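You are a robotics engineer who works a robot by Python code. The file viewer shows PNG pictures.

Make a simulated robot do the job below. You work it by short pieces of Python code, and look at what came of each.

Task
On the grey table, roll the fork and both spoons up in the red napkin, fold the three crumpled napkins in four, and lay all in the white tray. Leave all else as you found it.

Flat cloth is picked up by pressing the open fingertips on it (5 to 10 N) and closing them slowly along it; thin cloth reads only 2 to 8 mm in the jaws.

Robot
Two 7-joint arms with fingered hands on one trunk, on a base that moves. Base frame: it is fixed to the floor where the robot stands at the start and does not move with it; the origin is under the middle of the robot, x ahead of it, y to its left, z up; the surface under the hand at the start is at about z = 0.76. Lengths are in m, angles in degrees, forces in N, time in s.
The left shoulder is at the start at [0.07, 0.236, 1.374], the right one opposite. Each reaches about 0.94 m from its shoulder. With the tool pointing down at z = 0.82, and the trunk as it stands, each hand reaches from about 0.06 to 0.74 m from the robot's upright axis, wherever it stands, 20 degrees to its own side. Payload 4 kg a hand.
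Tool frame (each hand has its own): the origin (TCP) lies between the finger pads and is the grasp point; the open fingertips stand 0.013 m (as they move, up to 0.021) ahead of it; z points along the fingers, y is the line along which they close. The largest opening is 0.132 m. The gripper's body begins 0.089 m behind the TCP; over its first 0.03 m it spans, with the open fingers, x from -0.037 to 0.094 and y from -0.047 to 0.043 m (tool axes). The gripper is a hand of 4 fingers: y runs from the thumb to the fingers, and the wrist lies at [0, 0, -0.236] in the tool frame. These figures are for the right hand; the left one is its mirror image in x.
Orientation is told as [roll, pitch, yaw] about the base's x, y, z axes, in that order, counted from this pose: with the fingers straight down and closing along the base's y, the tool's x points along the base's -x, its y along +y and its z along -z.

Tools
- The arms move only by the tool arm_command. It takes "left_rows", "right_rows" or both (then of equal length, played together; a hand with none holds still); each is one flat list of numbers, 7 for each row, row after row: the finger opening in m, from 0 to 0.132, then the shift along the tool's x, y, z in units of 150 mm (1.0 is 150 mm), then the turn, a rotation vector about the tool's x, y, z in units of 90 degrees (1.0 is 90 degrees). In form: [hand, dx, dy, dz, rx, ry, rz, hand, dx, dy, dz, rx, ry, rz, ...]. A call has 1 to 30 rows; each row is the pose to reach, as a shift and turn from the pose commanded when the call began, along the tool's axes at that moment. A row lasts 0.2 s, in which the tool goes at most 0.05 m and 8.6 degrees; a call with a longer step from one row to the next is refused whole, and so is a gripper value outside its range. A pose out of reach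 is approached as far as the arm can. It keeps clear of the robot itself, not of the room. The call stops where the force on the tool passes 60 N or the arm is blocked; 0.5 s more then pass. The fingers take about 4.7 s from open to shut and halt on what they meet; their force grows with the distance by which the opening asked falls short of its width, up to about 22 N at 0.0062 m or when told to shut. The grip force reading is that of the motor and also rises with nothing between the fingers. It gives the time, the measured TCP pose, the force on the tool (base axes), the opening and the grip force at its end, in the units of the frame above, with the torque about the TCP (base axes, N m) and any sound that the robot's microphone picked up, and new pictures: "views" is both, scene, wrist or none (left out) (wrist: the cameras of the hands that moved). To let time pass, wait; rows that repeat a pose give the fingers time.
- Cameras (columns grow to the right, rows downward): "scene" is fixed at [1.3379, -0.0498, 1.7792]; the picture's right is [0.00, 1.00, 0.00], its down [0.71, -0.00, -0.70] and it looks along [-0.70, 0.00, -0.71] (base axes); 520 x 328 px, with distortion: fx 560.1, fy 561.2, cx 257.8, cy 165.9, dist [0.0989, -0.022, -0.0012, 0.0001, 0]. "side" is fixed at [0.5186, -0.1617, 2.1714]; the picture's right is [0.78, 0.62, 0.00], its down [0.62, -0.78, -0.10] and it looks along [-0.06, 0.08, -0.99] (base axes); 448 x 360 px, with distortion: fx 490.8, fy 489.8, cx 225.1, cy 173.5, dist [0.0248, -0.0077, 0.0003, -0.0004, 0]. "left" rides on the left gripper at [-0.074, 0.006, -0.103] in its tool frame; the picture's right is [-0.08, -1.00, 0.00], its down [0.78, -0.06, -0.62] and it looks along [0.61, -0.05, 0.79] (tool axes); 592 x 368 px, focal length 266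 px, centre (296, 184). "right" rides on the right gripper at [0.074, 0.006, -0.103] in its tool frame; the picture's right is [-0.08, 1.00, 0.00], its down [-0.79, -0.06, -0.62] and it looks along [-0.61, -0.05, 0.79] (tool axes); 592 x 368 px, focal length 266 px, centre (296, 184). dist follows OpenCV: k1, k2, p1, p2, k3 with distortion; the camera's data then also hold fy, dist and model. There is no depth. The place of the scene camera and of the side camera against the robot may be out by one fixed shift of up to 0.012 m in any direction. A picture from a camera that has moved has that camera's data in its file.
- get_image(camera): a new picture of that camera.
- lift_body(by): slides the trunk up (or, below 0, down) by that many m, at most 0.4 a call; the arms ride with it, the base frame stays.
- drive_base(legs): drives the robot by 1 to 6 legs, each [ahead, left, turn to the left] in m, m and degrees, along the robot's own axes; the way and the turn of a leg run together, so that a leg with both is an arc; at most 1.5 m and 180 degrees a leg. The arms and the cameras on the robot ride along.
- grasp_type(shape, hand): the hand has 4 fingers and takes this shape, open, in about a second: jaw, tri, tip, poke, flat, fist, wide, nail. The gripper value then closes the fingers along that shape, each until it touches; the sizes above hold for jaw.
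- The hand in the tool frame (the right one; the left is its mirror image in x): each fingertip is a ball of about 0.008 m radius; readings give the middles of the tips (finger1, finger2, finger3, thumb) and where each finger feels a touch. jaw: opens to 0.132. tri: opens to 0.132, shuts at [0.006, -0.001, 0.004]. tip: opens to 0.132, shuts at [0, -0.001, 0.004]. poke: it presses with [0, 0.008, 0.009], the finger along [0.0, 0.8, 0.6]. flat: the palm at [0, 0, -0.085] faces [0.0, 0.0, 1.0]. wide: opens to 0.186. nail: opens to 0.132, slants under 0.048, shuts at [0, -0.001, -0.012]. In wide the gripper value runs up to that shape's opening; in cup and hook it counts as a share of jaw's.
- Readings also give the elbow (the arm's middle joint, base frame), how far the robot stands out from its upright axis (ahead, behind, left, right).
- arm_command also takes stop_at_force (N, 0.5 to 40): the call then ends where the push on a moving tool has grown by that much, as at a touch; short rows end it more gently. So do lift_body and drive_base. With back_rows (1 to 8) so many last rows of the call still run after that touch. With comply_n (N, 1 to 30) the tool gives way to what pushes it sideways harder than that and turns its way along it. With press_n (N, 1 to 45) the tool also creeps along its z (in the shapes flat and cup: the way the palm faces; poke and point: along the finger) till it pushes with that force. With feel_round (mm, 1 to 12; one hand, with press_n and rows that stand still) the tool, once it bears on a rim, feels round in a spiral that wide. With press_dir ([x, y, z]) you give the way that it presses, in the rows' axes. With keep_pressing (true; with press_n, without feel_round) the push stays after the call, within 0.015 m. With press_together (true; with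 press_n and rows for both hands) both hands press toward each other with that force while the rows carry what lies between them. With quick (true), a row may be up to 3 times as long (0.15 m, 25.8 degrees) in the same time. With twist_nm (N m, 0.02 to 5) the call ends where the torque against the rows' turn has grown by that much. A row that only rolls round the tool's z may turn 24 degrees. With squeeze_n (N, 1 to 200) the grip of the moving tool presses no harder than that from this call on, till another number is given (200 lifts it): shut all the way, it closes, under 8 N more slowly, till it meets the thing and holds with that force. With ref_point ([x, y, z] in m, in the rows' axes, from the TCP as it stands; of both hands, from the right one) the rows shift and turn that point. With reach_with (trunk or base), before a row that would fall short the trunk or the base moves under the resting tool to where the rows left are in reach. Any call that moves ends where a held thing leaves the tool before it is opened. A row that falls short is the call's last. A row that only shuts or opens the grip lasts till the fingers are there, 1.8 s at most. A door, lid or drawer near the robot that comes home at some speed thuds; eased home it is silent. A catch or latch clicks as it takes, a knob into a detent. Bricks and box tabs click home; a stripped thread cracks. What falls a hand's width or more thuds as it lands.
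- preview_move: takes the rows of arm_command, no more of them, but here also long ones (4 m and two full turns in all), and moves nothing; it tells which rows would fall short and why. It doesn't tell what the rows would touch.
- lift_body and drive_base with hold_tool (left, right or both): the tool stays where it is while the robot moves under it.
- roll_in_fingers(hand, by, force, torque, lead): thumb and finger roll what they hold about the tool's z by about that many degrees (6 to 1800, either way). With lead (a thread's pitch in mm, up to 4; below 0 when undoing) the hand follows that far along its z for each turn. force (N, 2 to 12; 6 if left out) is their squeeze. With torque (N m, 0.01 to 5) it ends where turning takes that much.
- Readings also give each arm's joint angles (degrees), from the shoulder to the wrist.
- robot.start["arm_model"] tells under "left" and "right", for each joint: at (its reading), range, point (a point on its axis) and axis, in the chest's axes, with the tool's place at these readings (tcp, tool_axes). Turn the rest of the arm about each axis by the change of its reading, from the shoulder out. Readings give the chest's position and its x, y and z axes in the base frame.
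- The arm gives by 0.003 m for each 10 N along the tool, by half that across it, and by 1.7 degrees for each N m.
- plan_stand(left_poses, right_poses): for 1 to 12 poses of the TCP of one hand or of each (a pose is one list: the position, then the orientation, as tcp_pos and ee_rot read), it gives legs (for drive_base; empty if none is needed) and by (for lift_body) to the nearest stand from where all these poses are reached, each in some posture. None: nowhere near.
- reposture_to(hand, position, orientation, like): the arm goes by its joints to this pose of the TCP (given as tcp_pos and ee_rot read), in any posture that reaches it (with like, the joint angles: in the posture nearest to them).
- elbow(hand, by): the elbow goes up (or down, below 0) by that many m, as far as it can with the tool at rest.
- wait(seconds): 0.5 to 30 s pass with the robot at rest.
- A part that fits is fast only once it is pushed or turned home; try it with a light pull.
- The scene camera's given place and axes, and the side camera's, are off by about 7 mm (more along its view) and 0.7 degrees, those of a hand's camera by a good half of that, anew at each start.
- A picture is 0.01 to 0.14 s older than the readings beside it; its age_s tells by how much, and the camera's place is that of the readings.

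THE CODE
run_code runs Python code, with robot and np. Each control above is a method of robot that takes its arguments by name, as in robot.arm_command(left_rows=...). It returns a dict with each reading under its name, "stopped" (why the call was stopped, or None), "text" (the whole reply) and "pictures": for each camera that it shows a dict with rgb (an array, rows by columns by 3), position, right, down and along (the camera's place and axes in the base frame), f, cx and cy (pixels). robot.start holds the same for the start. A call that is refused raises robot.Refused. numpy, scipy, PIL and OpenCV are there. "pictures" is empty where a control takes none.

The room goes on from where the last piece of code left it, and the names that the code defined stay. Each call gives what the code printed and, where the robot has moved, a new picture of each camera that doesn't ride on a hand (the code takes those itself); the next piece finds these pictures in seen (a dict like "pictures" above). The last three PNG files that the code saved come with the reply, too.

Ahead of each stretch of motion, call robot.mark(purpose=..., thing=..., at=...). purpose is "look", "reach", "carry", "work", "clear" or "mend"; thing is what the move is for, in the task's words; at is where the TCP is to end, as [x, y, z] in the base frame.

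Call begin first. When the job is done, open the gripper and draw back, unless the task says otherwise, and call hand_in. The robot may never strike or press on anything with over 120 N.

Request:
begin()

```text
The code runs in /workdir/runs/start0.
time_s: 0.0
left_tcp_pos: [0.5888, 0.2419, 0.9571]
left_ee_rot: [-0.4, 0.3, -0.1]
left_contact_force: [0.0, 0.0, 0.0]
left_ft_torque: [0.0, 0.0, 0.0]
left_grip_width: 0.1318
left_gripper_force: 0.0
left_shape: jaw
left_fingertips: [[-0.0227, 0.0738, 0.0046], [-0.0004, 0.0743, 0.006], [0.0223, 0.0741, 0.0048], [-0.0003, -0.0769, 0.0045]]
left_joint angles: [25.7, 3.0, -3.8, 89.0, 11.4, -115.0, 81.7]
left_elbow: [0.2491, 0.251, 1.0749]
right_tcp_pos: [0.391, -0.5054, 0.9365]
right_ee_rot: [-0.1, 0.3, 0.3]
right_contact_force: [0.0, 0.0, 0.0]
right_ft_torque: [0.0, 0.0, 0.0]
right_grip_width: 0.1318
right_gripper_force: 0.0
right_shape: jaw
right_fingertips: [[0.0232, 0.074, 0.005], [0.0008, 0.0739, 0.0045], [-0.0227, 0.0739, 0.0046], [-0.0005, -0.0751, 0.0044]]
right_joint angles: [64.0, 83.6, -84.1, 103.2, -71.4, -7.3, 18.0]
right_elbow: [0.1341, -0.577, 1.347]
trunk travel left (down, up): [-0.853, 0.087]
robot x, y, heading: [-0.003, 0.0012, 0.2]
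stands out: [0.69, 0.29, 0.33, 0.64]
chest position: [0.004, -0.0019, 1.3737]
chest axes: [[1.0, 0.0, -0.0029], [0.0, 1.0, 0.0014], [0.0029, -0.0014, 1.0]]
at 0 s; pictures: scene, side
```

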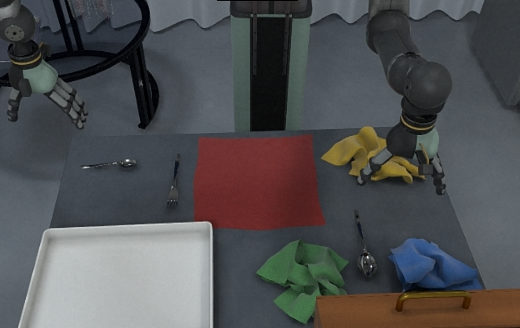

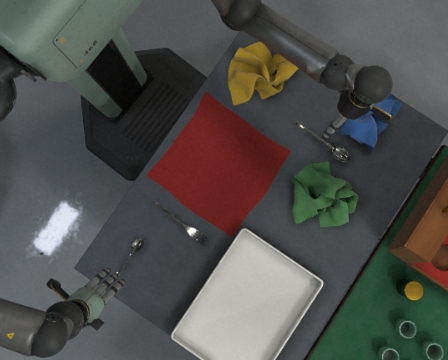

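```python
import numpy as np, cv2, json
from PIL import Image
print(robot.start.keys())
for k,v in robot.start['pictures'].items():
    print(k, {a:(b if a!='rgb' else b.shape) for a,b in v.items()})
print(robot.start['arm_model'])
def save(img,name,s=1,crop=None):
    if crop is not None:
        x0,y0,x1,y1=crop; img=img[y0:y1,x0:x1]
    if s!=1: img=cv2.resize(img,None,fx=s,fy=s,interpolation=cv2.INTER_CUBIC)
    Image.fromarray(img).save(name)
P=robot.start['pictures']
save(P['scene']['rgb'],'scene.png',3)
save(P['side']['rgb'],'side.png',3)
```

```text
dict_keys(['stopped', 'text', 'time_s', 'left_tcp_pos', 'left_ee_rot', 'left_contact_force', 'left_ft_torque', 'left_grip_width', 'left_gripper_force', 'left_shape', 'left_fingertips', 'left_joint angles', 'left_elbow', 'right_tcp_pos', 'right_ee_rot', 'right_contact_force', 'right_ft_torque', 'right_grip_width', 'right_gripper_force', 'right_shape', 'right_fingertips', 'right_joint angles', 'right_elbow', 'trunk travel left (down, up)', 'robot x, y, heading', 'stands out', 'chest position', 'chest axes', 'pictures', 'arm_model'])
scene {'position': array([ 1.3379, -0.0498,  1.7792]), 'right': array([3.e-04, 1.e+00, 0.e+00]), 'down': array([ 7.136e-01, -2.000e-04, -7.005e-01]), 'along': array([-7.005e-01,  2.000e-04, -7.136e-01]), 'f': 560.1, 'cx': 257.8, 'cy': 165.9, 'fy': 561.2, 'dist': array([ 0.0989, -0.022 , -0.0012,  0.0001,  0.    ]), 'model': 'radial', 'age_s': 0.102, 'rgb': (328, 520, 3)}
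right {'position': array([ 0.3167, -0.5001,  1.04  ]), 'right': array([ 0.0738,  0.9972, -0.0022]), 'down': array([ 0.7884, -0.057 ,  0.6125]), 'along': array([ 0.6107, -0.047 , -0.7905]), 'f': 266.5, 'cx': 296.0, 'cy': 184.0, 'age_s': 0.024, 'rgb': (368, 592, 3)}
left {'position': array([0.6636, 0.2483, 1.06  ]), 'right': array([ 0.0746, -0.9972,  0.0067]), 'down': array([-0.7818, -0.0543,  0.6212]), 'along': array([-0.6191, -0.0515, -0.7837]), 'f': 266.5, 'cx': 296.0, 'cy': 184.0, 'age_s': 0.043, 'rgb': (368, 592, 3)}
side {'position': array([ 0.5186, -0.1617,  2.1714]), 'right': array([0.7835, 0.6214, 0.    ]), 'down': array([ 0.6184, -0.7796, -0.0995]), 'along': array([-0.0618,  0.0779, -0.995 ]), 'f': 490.8, 'cx': 225.1, 'cy': 173.5, 'fy': 489.8, 'dist': array([ 0.0248, -0.0077,  0.0003, -0.0004,  0.    ]), 'model': 'radial', 'age_s': 0.071, 'rgb': (360, 448, 3)}
{'left': {'at': [25.7, 2.98, -3.82, 88.96, 11.37, -115.05, 81.71], 'range': [[-66.0, 170.0], [-23.0, 147.0], [-147.0, 147.0], [2.0, 144.0], [-84.0, 84.0], [-115.0, 115.0], [-172.0, 172.0]], 'point': [[0.066, 0.1642, 0.0002], [0.066, 0.2374, 0.0001], [0.1114, 0.2427, -0.0935], [0.2455, 0.253, -0.2984], [0.5128, 0.2364, -0.2103], [0.5832, 0.2468, -0.1772], [0.5832, 0.2463, -0.2322]], 'axis': [[0.0, -1.0, 0.0014], [0.8998, 0.0006, 0.4363], [-0.4357, -0.0508, 0.8986], [-0.0373, -0.9965, -0.0744], [-0.4194, -0.052, 0.9063], [0.1423, -0.9898, 0.0091], [-0.0004, 0.0091, 1.0]], 'slides': [False, False, False, False, False, False, False], 'tcp': [0.5833, 0.2447, -0.4135], 'tool_axes': [[-1.0, 0.0019, -0.0004], [0.0019, 1.0, -0.0091], [0.0004, -0.0091, -1.0]]}, 'right': {'at': [64.03, 83.61, -84.09, 103.23, -71.37, -7.28, 18.03], 'range': [[-66.0, 170.0], [-23.0, 147.0], [-147.0, 147.0], [2.0, 144.0], [-84.0, 84.0],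 [-115.0, 115.0], [-172.0, 172.0]], 'point': [[0.066, -0.1603, 0.0007], [0.066, -0.2336, 0.0008], [0.0764, -0.3372, -0.0041], [0.1301, -0.5753, -0.0262], [0.3884, -0.5111, -0.1191], [0.3853, -0.502, -0.197], [0.3853, -0.5022, -0.252]], 'axis': [[0.0, -1.0, 0.0014], [-0.4353, -0.0013, -0.9003], [0.1002, -0.9938, -0.0471], [0.3409, -0.0101, 0.94], [0.3115, -0.9422, -0.1231], [0.9494, 0.314, -0.001], [0.0002, -0.0038, -1.0]], 'slides': [False, False, False, False, False, False, False], 'tcp': [0.3853, -0.5029, -0.4334], 'tool_axes': [[-1.0, -0.0047, -0.0002], [-0.0047, 1.0, -0.0038], [0.0002, -0.0038, -1.0]]}}
at 0 s; pictures: scene.png, side.png
```

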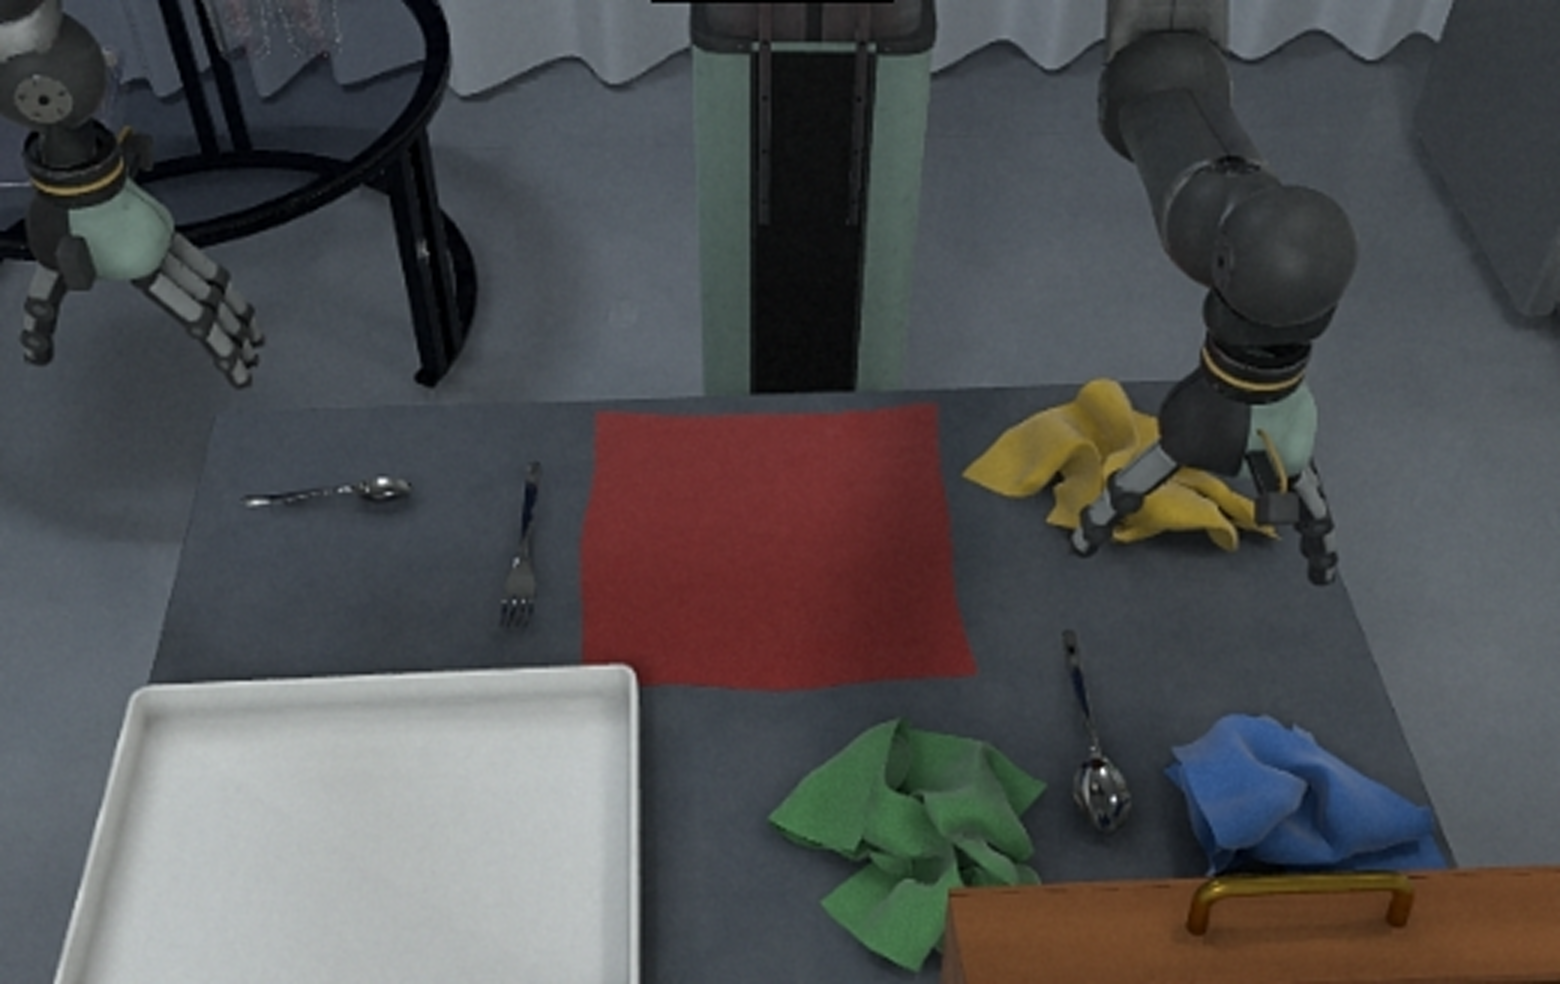

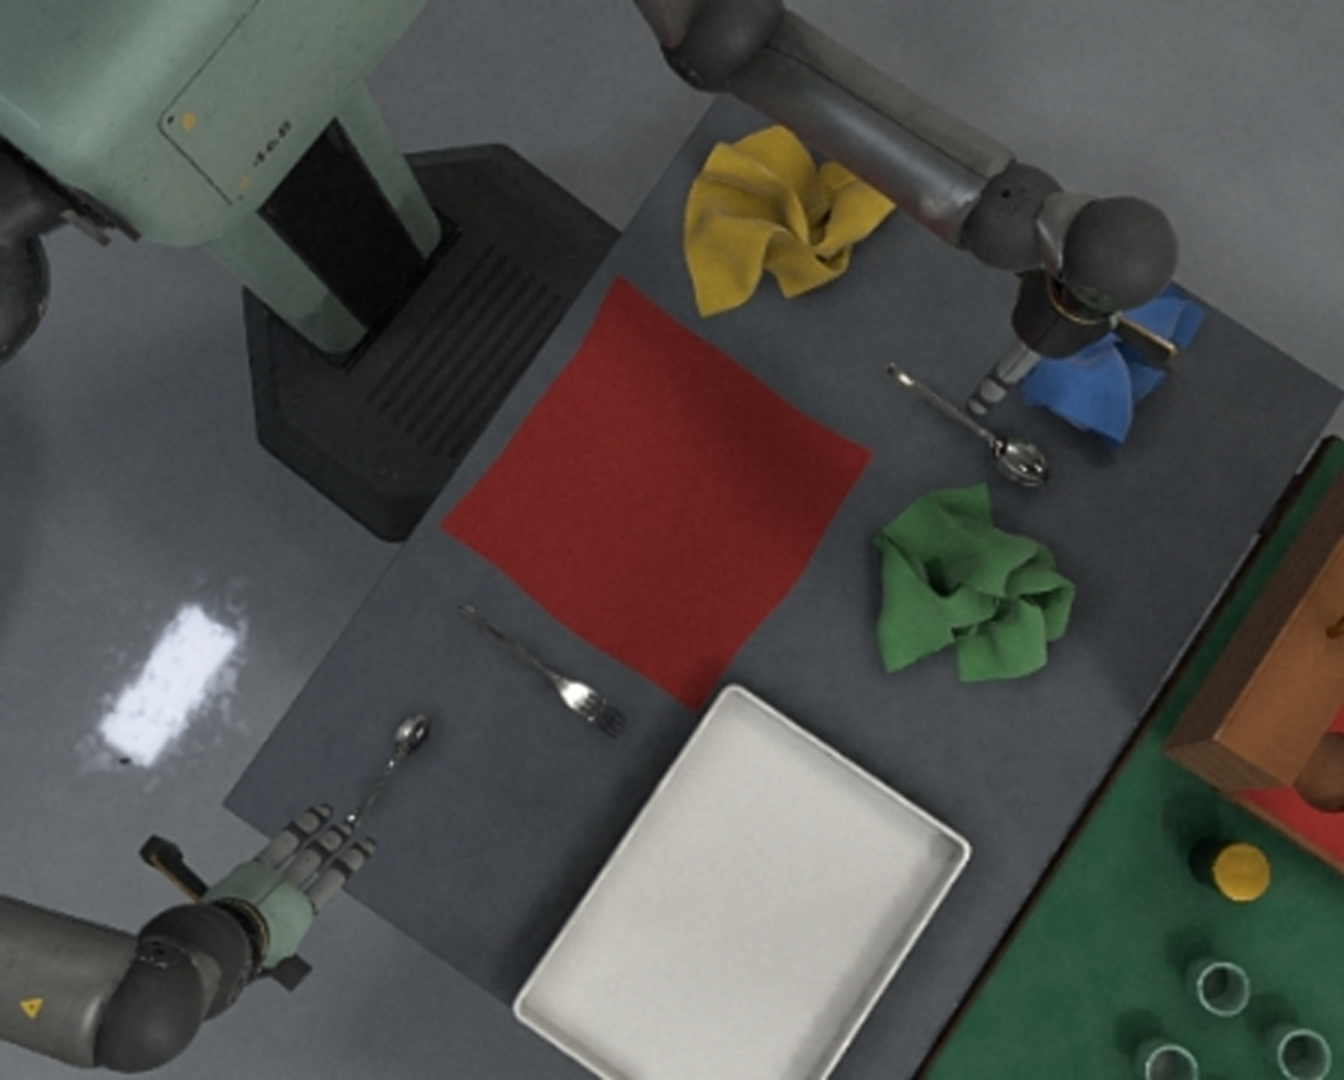

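```python
from scipy.spatial.transform import Rotation as Rot
def camK(c):
    return np.array([[c['f'],0,c['cx']],[0,c.get('fy',c['f']),c['cy']],[0,0,1.]]), np.array(c.get('dist',np.zeros(5)),float)
def camR(c):
    R=np.array([c['right'],c['down'],c['along']],float)
    u,s,vt=np.linalg.svd(R); return u@vt
def proj(c,P):
    P=np.atleast_2d(np.array(P,float)); K,d=camK(c)
    X=(P-c['position'])@camR(c).T
    x=X[:,0]/X[:,2]; y=X[:,1]/X[:,2]; r2=x*x+y*y
    k1,k2,p1,p2,k3=d
    g=1+k1*r2+k2*r2**2+k3*r2**3
    xd=x*g+2*p1*x*y+p2*(r2+2*x*x); yd=y*g+p1*(r2+2*y*y)+2*p2*x*y
    uv=np.stack([K[0,0]*xd+K[0,2],K[1,1]*yd+K[1,2]],1)
    uv[X[:,2]<=0.01]=-1e4
    return uv
def ray(c,uv):
    K,d=camK(c)
    n=cv2.undistortPoints(np.array(uv,float).reshape(-1,1,2),K,d).reshape(-1,2)
    D=np.c_[n,np.ones(len(n))]@camR(c)
    return D/np.linalg.norm(D,axis=1,keepdims=True)
def onz(c,uv,z):
    D=ray(c,uv); t=(z-c['position'][2])/D[:,2]
    return c['position']+D*t[:,None]
def tri(obs):
    A=np.zeros((3,3)); b=np.zeros(3); L=[]
    for c,uv in obs:
        d=ray(c,uv)[0]; M=np.eye(3)-np.outer(d,d); A+=M; b+=M@c['position']; L.append((M,c['position']))
    p=np.linalg.solve(A,b)
    return p,[float(np.linalg.norm(M@(p-o))) for M,o in L]
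def ortho(c,z=0.76,xr=(0.2,0.95),yr=(-0.62,0.48),res=0.001,grid=0.05,gain=1.0,lab=True):
    # picture as seen from scene camera: x grows downward, y grows to the right
    xs=np.arange(xr[0],xr[1],res); ys=np.arange(yr[0],yr[1],res)
    Y,X=np.meshgrid(ys,xs)
    uv=proj(c,np.c_[X.ravel(),Y.ravel(),np.full(X.size,z)]).astype(np.float32)
    im=cv2.remap(c['rgb'],uv[:,0].reshape(X.shape),uv[:,1].reshape(X.shape),cv2.INTER_CUBIC)
    if gain!=1: im=np.clip(im.astype(float)*gain,0,255).astype(np.uint8)
    im=np.ascontiguousarray(im)
    if grid:
        ov=im.copy()
        for x in np.arange(np.ceil(xr[0]/grid)*grid,xr[1],grid):
            r=int(round((x-xr[0])/res)); cv2.line(ov,(0,r),(im.shape[1],r),(255,255,255),1)
        for y in np.arange(np.ceil(yr[0]/grid)*grid,yr[1],grid):
            r=int(round((y-yr[0])/res)); cv2.line(ov,(r,0),(r,im.shape[0]),(255,255,255),1)
        im=cv2.addWeighted(ov,0.18,im,0.82,0)
        if lab:
          for x in np.arange(np.ceil(xr[0]/grid)*grid,xr[1],grid):
            r=int(round((x-xr[0])/res)); cv2.putText(im,'%.2f'%x,(2,r+4),0,0.4,(0,255,255),1)
          for y in np.arange(np.ceil(yr[0]/grid)*grid,yr[1],grid):
            r=int(round((y-yr[0])/res)); cv2.putText(im,'%.2f'%y,(r-18,12),0,0.4,(0,255,255),1)
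    return im
save(ortho(P['scene'],gain=1.5),'o_scene.png')
save(ortho(P['side'],gain=1.5),'o_side.png')
save(np.vstack([P['left']['rgb'],P['right']['rgb']]),'w.png',2)
S,D=P['scene'],P['side']
def s3(u,v): return ((u+.5)/3-.5,(v+.5)/3-.5)
for n,a,b in [('redNR',(597,411),(441,524)),('redNL',(937,405),(619,276)),('redFL',(975,675),(872,455)),('trayNL',(630,668),(732,686)),('trayNR',(135,692),(517,1006)),('tableNR',(217,410),(224,803)),('spoon end',(1069,633),(889,368)),('fork end',(534,464),(462,608))]:
    print(n,tri([(S,s3(*a)),(D,s3(*b))]))
```

```text
redNR (array([ 0.26171275, -0.198116  ,  0.79193051]), [0.005120609418279728, 0.005120609418279768])
redNL (array([0.24078936, 0.09676723, 0.77983472]), [0.0030892150675373297, 0.0030892150675374303])
redFL (array([0.5390594 , 0.10808436, 0.77649119]), [0.005806379558258484, 0.005806379558258455])
trayNL (array([ 0.56909882, -0.14851455,  0.82190984]), [0.0059124436130629995, 0.005912443613063001])
trayNR (array([ 0.59522263, -0.49013655,  0.82962201]), [0.008268493592847499, 0.00826849359284755])
tableNR (array([ 0.27123692, -0.51928726,  0.80012019]), [0.004516698023317168, 0.004516698023316953])
spoon end (array([0.50007314, 0.18386702, 0.77962095]), [0.0062632649277429, 0.006263264927742885])
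fork end (array([ 0.32718188, -0.24659366,  0.79165038]), [0.0045888474516330375, 0.004588847451632978])
at 0 s; pictures: o_scene.png, o_side.png, w.png
```

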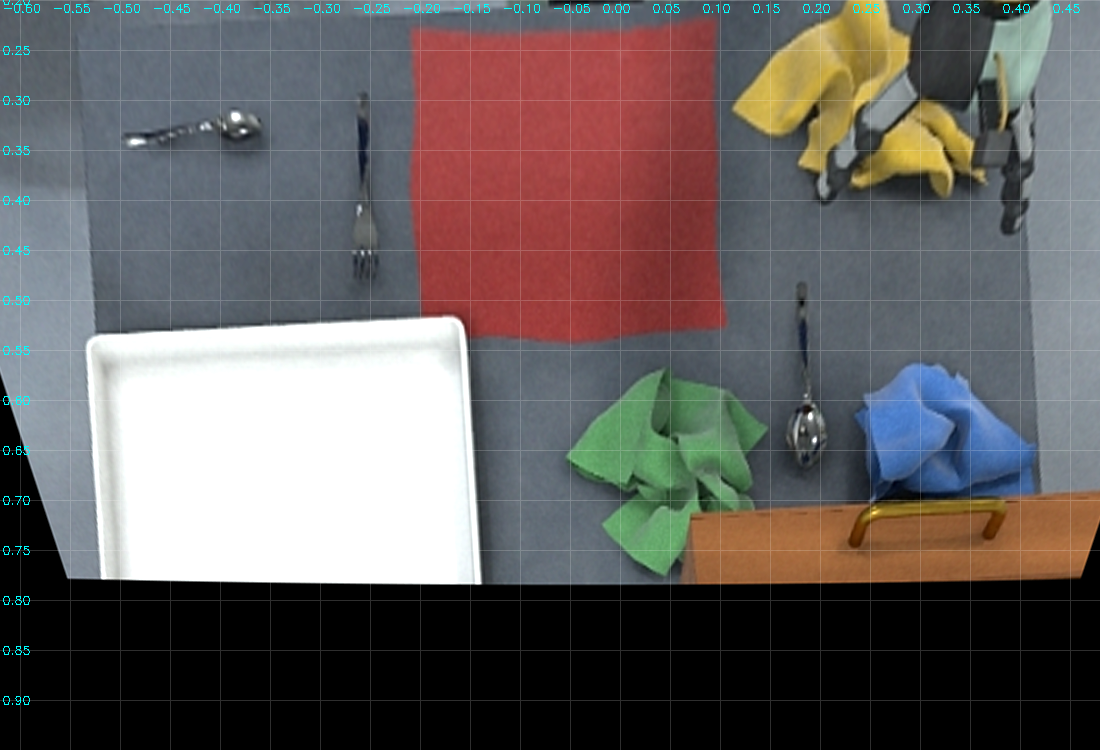

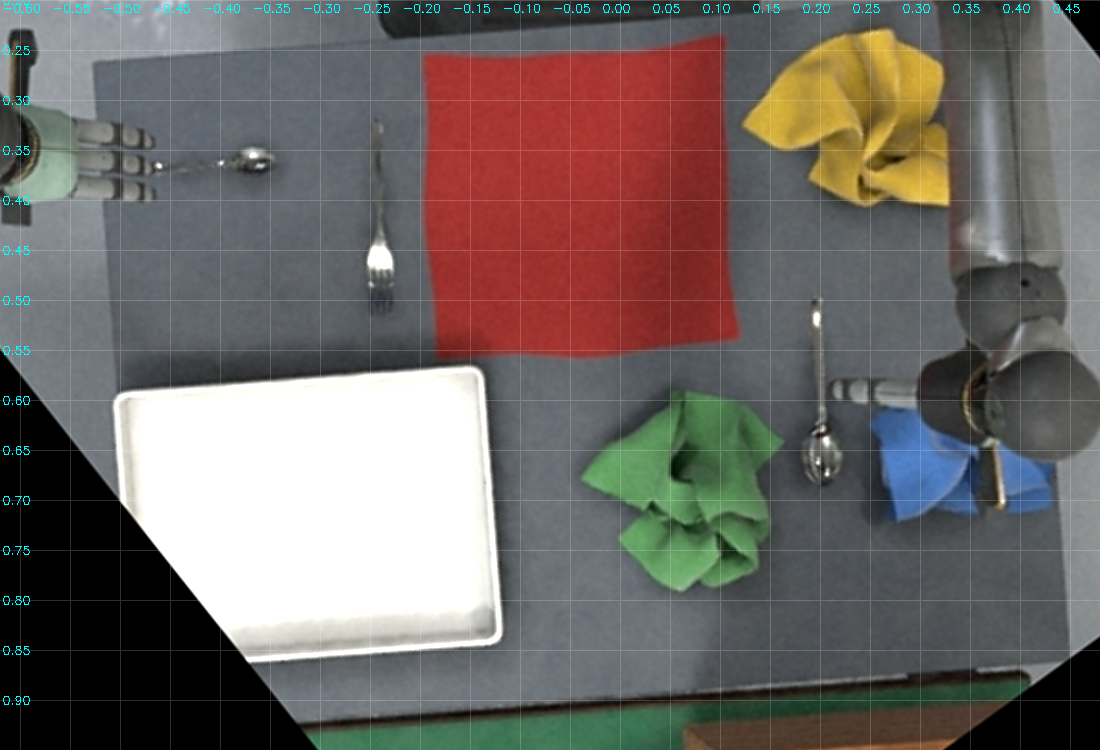

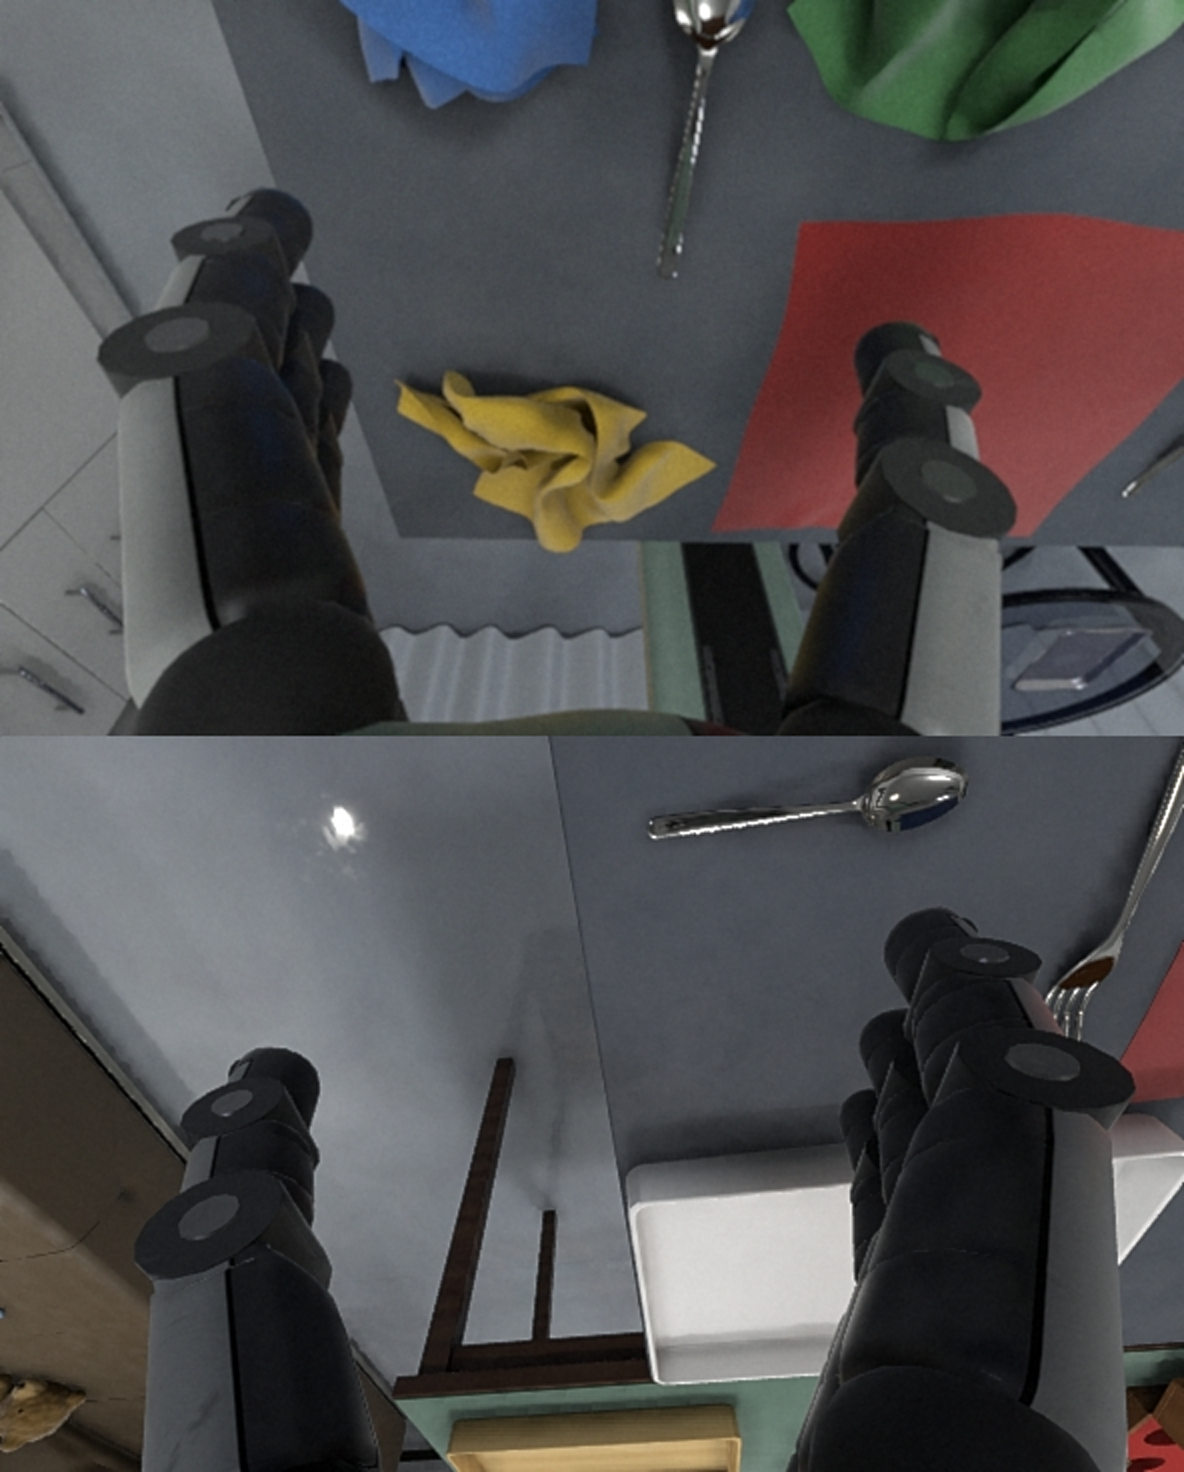

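```python
def zoom(c,crop=None,s=4,gain=1.3,step=20):
    img=c['rgb'] if isinstance(c,dict) else c
    if crop is None: crop=(0,0,img.shape[1],img.shape[0])
    x0,y0,x1,y1=[int(a) for a in crop]
    x0=max(x0,0);y0=max(y0,0);x1=min(x1,img.shape[1]);y1=min(y1,img.shape[0])
    im=cv2.resize(img[y0:y1,x0:x1],None,fx=s,fy=s,interpolation=cv2.INTER_CUBIC)
    im=np.ascontiguousarray(np.clip(im.astype(float)*gain,0,255).astype(np.uint8))
    if step:
        for x in range(int(np.ceil(x0/step)*step),x1,step):
            r=int((x-x0+.5)*s); cv2.line(im,(r,0),(r,6),(0,255,255),1); cv2.putText(im,str(x),(r-10,18),0,0.38,(0,255,255),1)
        for y in range(int(np.ceil(y0/step)*step),y1,step):
            r=int((y-y0+.5)*s); cv2.line(im,(0,r),(6,r),(0,255,255),1); cv2.putText(im,str(y),(8,r+4),0,0.38,(0,255,255),1)
    return im
save(zoom(P['left'],s=2.5,gain=1.4),'a.png'); save(zoom(P['right'],s=2.5,gain=1.4),'b.png')
```

```text
at 0 s; pictures: a.png, b.png
```

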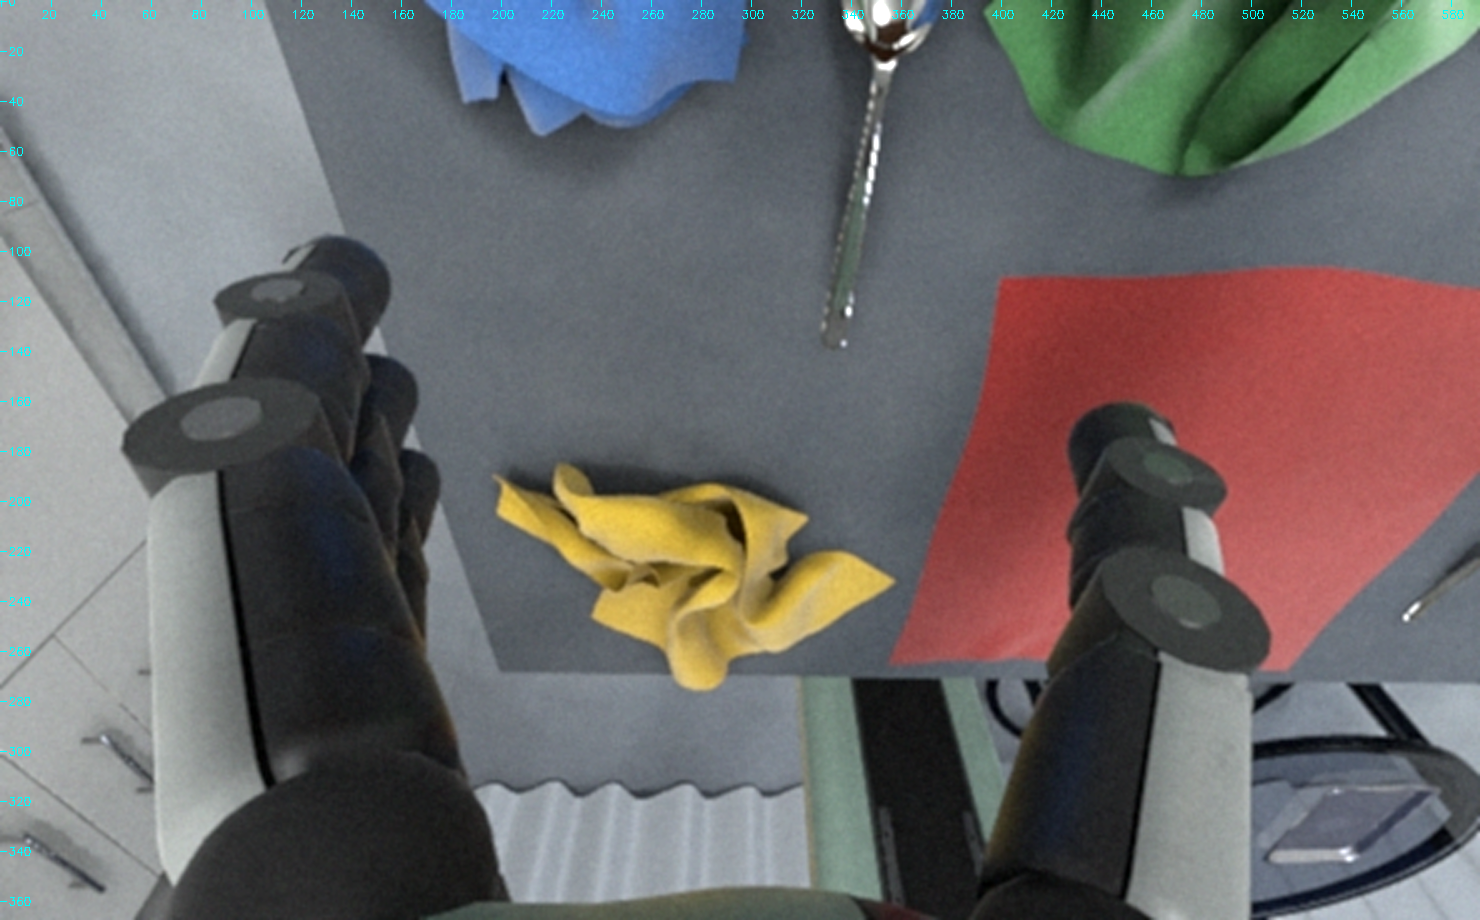

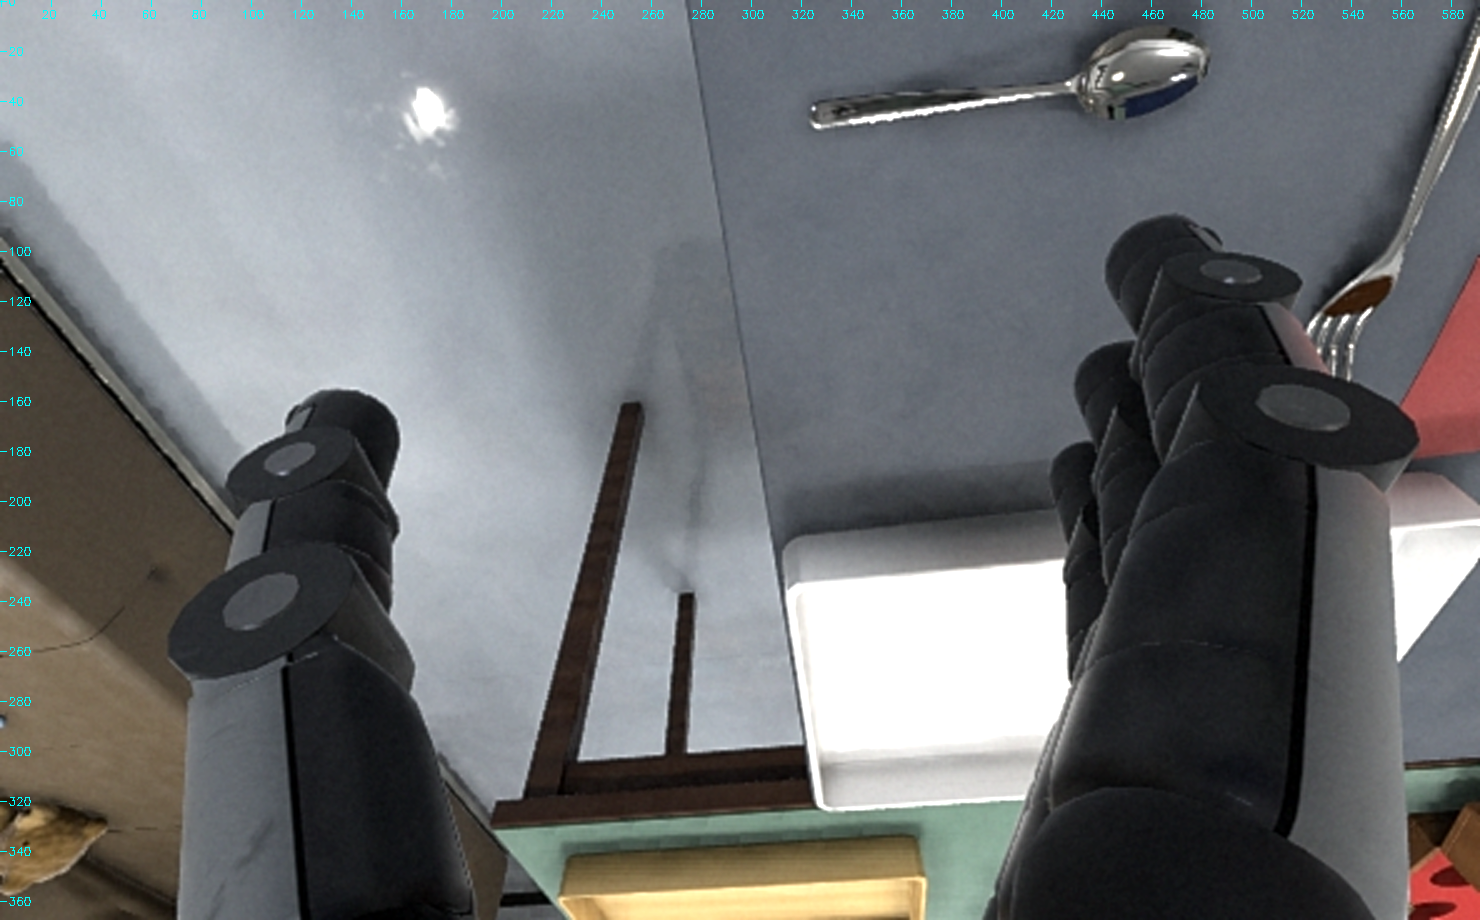

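```python
from scipy.optimize import least_squares
def s25(u,v): return ((u+.5)/2.5-.5,(v+.5)/2.5-.5)
def adj(c,p):
    c2=dict(c); R=Rot.from_rotvec(p[3:6]).as_matrix()
    c2['position']=np.array(c['position'])+p[:3]
    for k in('right','down','along'): c2[k]=R@np.array(c[k])
    return c2
def toolR(rot):
    return Rot.from_euler('xyz',rot,degrees=True).as_matrix()@np.diag([-1.,1,-1])
feat={
'redNR':(0.001,{'scene':s3(597,411),'side':s3(441,524),'left':s25(1288,669)}),
'redNL':(0.001,{'scene':s3(937,405),'side':s3(619,276),'left':s25(889,664)}),
'redFL':(0.001,{'scene':s3(975,675),'side':s3(872,455),'left':s25(1001,278)}),
'tabNR':(0.0,{'scene':s3(217,410),'side':s3(224,803)}),
'spEnd':(0.004,{'scene':s3(1069,631),'side':s3(887,366),'left':s25(835,348)}),
'fkEnd':(0.004,{'scene':s3(534,462),'side':s3(460,607),'left':s25(1404,621)}),
'tsEnd':(0.004,{'scene':s3(243,502),'right':s25(810,116)}),
'tsTip':(0.008,{'scene':s3(412,487),'side':s3(423,714),'right':s25(1210,55)}),
'yelC':(None,{'scene':s3(962,475),'side':s3(702,318),'left':s25(895,581)}),
'yelC2':(None,{'scene':s3(1046,521),'side':s3(787,298),'left':s25(808,518)}),
'grC':(None,{'scene':s3(768,820),'side':s3(887,672)}),
'grC2':(None,{'scene':s3(1047,785),'side':s3(987,484)}),
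'trNR':(None,{'scene':s3(134,691),'side':s3(516,1006),'right':s25(790,590)}),
'trNL':(None,{'scene':s3(632,667),'side':s3(731,685)}),
}
st=robot.start
def tipw(r,h,i): return np.array(r[h+'_tcp_pos'])+toolR(r[h+'_ee_rot'])@np.array(r[h+'_fingertips'][i])
for h in('left','right'):
    for i in range(4):
        w=tipw(st,h,i); print(h,i,w.round(3),(proj(S,w)[0]*3+1).round(),(proj(D,w)[0]*3+1).round(),(proj(P[h],w)[0]*2.5+.75).round())
```

```text
left 0 [0.612 0.316 0.952] [1339.  593.] [1114.  293.] [320. 284.]
left 1 [0.589 0.316 0.951] [1331.  569.] [1093.  277.] [357. 390.]
left 2 [0.567 0.316 0.952] [1323.  542.] [1072.  260.] [385. 484.]
left 3 [0.589 0.165 0.953] [1099.  566.] [985. 414.] [1122.  443.]
right 0 [ 0.367 -0.432  0.931] [270. 368.] [331. 811.] [1166.  282.]
right 1 [ 0.39  -0.432  0.932] [264. 387.] [351. 828.] [1130.  395.]
right 2 [ 0.413 -0.431  0.932] [257. 409.] [373. 846.] [1098.  488.]
right 3 [ 0.392 -0.581  0.932] [ 58. 388.] [236. 975.] [373. 450.]
at 0 s; pictures: none, as the robot has not moved
```

```python
def mark_pts(im,c,pts,crop,s,col=(255,0,255),r=None):
    for w in pts:
        u,v=proj(c,w)[0]
        rr=3 if r is None else int(r*c['f']/np.linalg.norm(np.array(w)-c['position'])*s)
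        cv2.circle(im,(int((u-crop[0]+.5)*s),int((v-crop[1]+.5)*s)),rr,col,1)
    return im
tips=[tipw(st,h,i) for h in('left','right') for i in range(4)]
def tile(ims,cols):
    H=max(i.shape[0] for i in ims); W=max(i.shape[1] for i in ims)
    rows=int(np.ceil(len(ims)/cols)); out=np.zeros((rows*H,cols*W,3),np.uint8)
    for k,i in enumerate(ims): out[(k//cols)*H:(k//cols)*H+i.shape[0],(k%cols)*W:(k%cols)*W+i.shape[1]]=i
    return out
ims=[]
for c,cr in[(S,(0,80,100,145)),(S,(350,140,450,205)),(D,(60,250,160,315)),(D,(300,95,400,160))]:
    ims.append(mark_pts(zoom(c,cr,8,1.6,10),c,tips,cr,8,r=0.008))
save(tile(ims,2),'a.png')
```

```text
at 0 s; pictures: a.png
```

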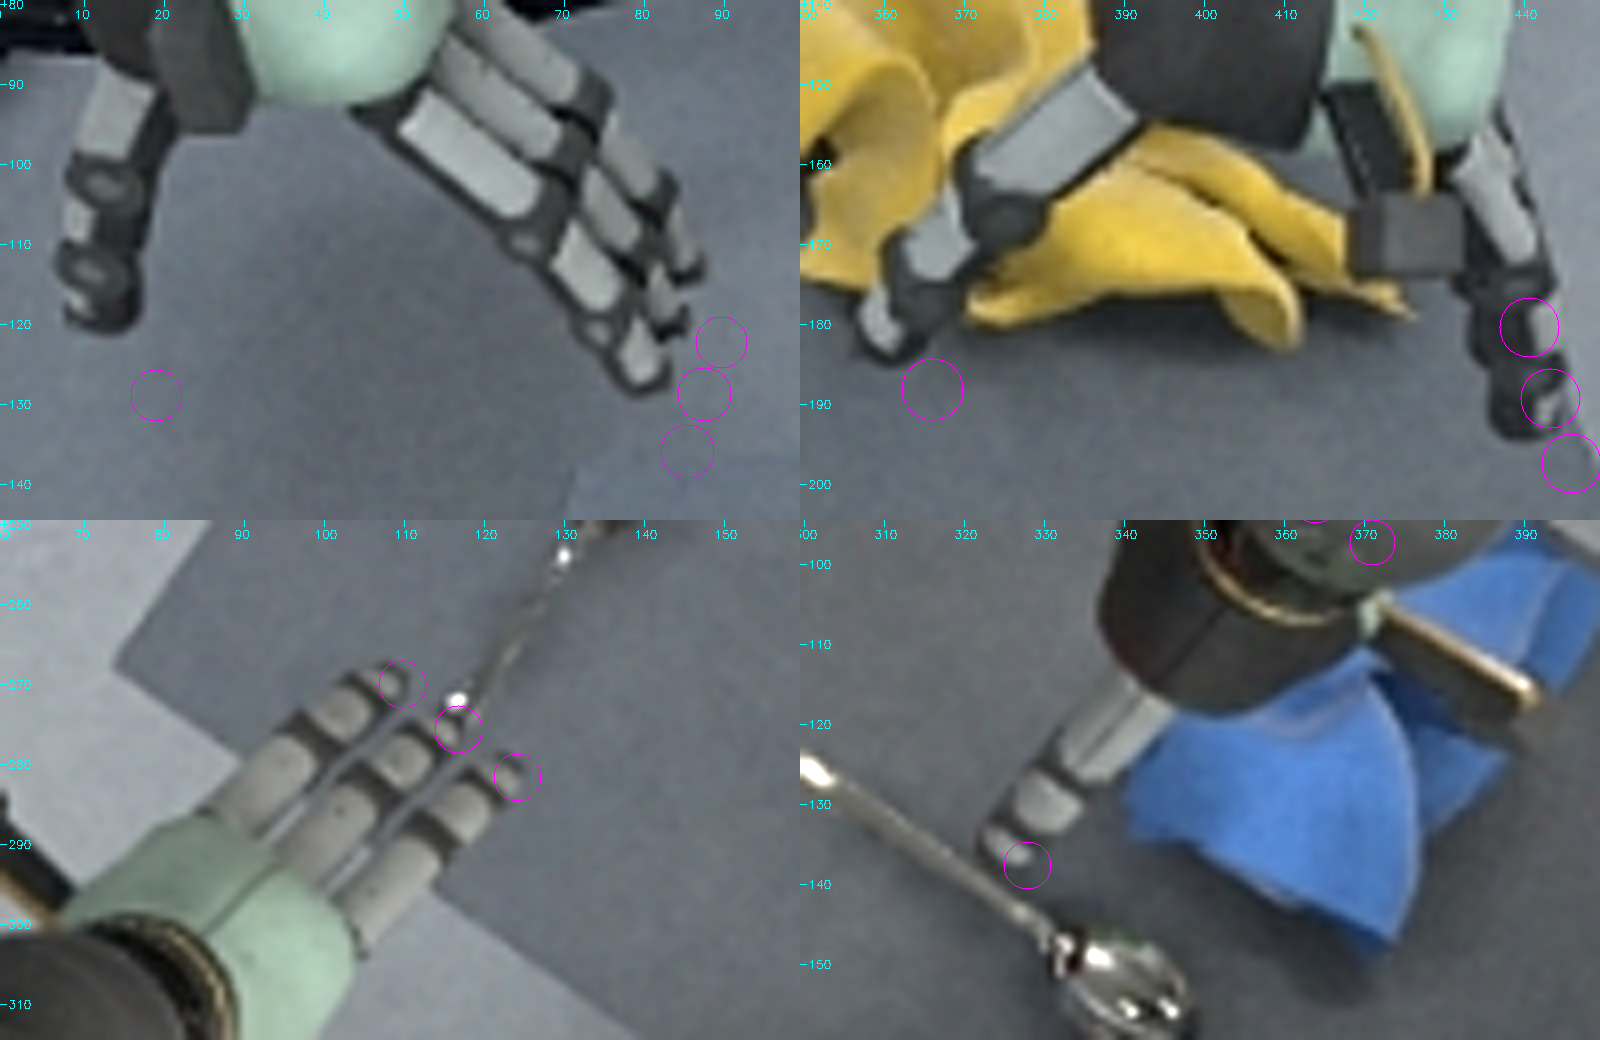

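```python
known=[('scene',tipw(st,'right',3),(12.0,117.4)),('scene',tipw(st,'right',2),(79.8,125.5)),('scene',tipw(st,'right',1),(82.4,118.9)),('scene',tipw(st,'right',0),(84.8,111.8)),
('scene',tipw(st,'left',3),(361.1,181.1)),('scene',tipw(st,'left',0),(439.8,190.5)),
('side',tipw(st,'right',0),(108.5,270.2)),('side',tipw(st,'right',1),(115.5,276)),('side',tipw(st,'right',2),(123,281.6)),('side',tipw(st,'left',3),(326.8,136.1))]
names=['scene','side','left','right']
fn=list(feat)
X0=np.array([tri([(P[k],uv) for k,uv in feat[n][1].items()])[0] for n in fn])
def res(p):
    cams={k:adj(P[k],p[6*i:6*i+6]) for i,k in enumerate(names)}
    zt=p[24]; X=p[25:].reshape(-1,3); r=[]
    for i,k in enumerate(names):
        sp,sr=(0.009,0.008) if i<2 else (0.004,0.005)
        r+=list(p[6*i:6*i+3]/sp)+list(p[6*i+3:6*i+6]/sr)
    r.append((zt-0.76)/0.01)
    for n,x in zip(fn,X):
        h,ob=feat[n]
        if h is not None: r.append((x[2]-zt-h)/0.002)
        for k,uv in ob.items(): r+=list((proj(cams[k],x)[0]-uv)/0.7)
    for k,w,uv in known: r+=list((proj(cams[k],w)[0]-uv)/1.8)
    return np.array(r)
sol=least_squares(res,np.r_[np.zeros(24),0.76,X0.ravel()],loss='soft_l1')
p=sol.x
for i,k in enumerate(names): print(k,(p[6*i:6*i+3]*1000).round(1),np.degrees(p[6*i+3:6*i+6]).round(2))
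print('zt',p[24]); 
for n,x in zip(fn,p[25:].reshape(-1,3)): print(n,x.round(4))
print(np.round(res(p),1))
CORR={k:p[6*i:6*i+6].copy() for i,k in enumerate(names)}
```

```text
scene [ 5.   4.7 -7.8] [ 0.6  -0.38  0.2 ]
side [ 1.2  2.5 -3.7] [-0.13 -0.13 -0.57]
left [-0.4  1.5 -1.2] [ 0.29 -0.17  0.04]
right [ 2.3  1.  -2.2] [-0.02 -0.05  0.02]
zt 0.7591216342698125
redNR [ 0.2615 -0.1938  0.7622]
redNL [0.2445 0.1058 0.7602]
redFL [0.546  0.1167 0.7585]
tabNR [ 0.2638 -0.5222  0.7597]
spEnd [0.5062 0.1908 0.7637]
fkEnd [ 0.3235 -0.242   0.7625]
tsEnd [ 0.3719 -0.4774  0.7606]
tsTip [ 0.3614 -0.3395  0.768 ]
yelC [0.3342 0.1214 0.76  ]
yelC2 [0.3875 0.1872 0.7607]
grC [ 0.6824 -0.0417  0.7662]
grC2 [0.65   0.1584 0.7656]
trNR [ 0.5959 -0.4934  0.7963]
trNL [ 0.5722 -0.1425  0.7968]
[ 0.6  0.5 -0.9  1.3 -0.8  0.4  0.1  0.3 -0.4 -0.3 -0.3 -1.2 -0.1  0.4
 -0.3  1.  -0.6  0.1  0.6  0.2 -0.6 -0.1 -0.2  0.1 -0.1  1.1 -0.1  0.4
 -0.2  1.2 -0.7  0.1  0.  -0.1 -0.6  0.2 -0.4  0.2 -0.5 -0.8  0.6 -0.1
  0.2 -0.4  0.5  0.1  0.3 -0.1  0.4 -0.2 -0.3  0.3 -0.3 -0.  -0.2  1.3
 -0.5  0.  -0.3  0.2 -0.6 -0.2 -0.5  0.4 -0.5 -1.2 -0.8 -0.8  0.3  0.1
  0.4 -0.4 -0.1  1.1 -1.  -0.2 -0.1 -0.1  0.4  0.   0.1 -0.1  0.3  0.2
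  0.4 -0.2  0.3 -0.   0.3 -0.3  0.   0.2 -0.4  0.4 -0.1 -0.3  0.5  1.
  0.  -0.4  1.3 -0.   0.  -0.3  0.   0.2 -0.4  0.7  0.6  0.1  0.4 -0.1
  0.1 -0.2  0.5 -0.2 -0.1  0.2  0.1  0.2  0.   0.2 -0.1  0.1  0.1 -0.4
 -0.4]
at 0 s; pictures: none, as the robot has not moved
```

```python
ZT=0.759
def fix(c,name):
    if name in('scene','side'): return adj(c,CORR[name])
    return c
def grab(name,n=1):
    ims=[]
    for i in range(n):
        r=robot.get_image(camera=name); c=r['pictures'][name]; ims.append(c['rgb'].astype(float))
    c=dict(c); c['rgb']=np.mean(ims,0).round().astype(np.uint8)
    return fix(c,name)
S0=grab('scene',4); D0=grab('side',4)
save(ortho(S0,z=ZT,gain=1.4,res=0.0008,xr=(0.2,0.82)),'o_scene.png')
save(ortho(D0,z=ZT,gain=1.4,res=0.0008),'o_side.png')
r=robot.get_image(camera='side'); print(r.keys(), r['text'])
```

```text
dict_keys(['stopped', 'text', 'taken', 'pictures']) taken
at 0 s; pictures: o_scene.png, o_side.png
```

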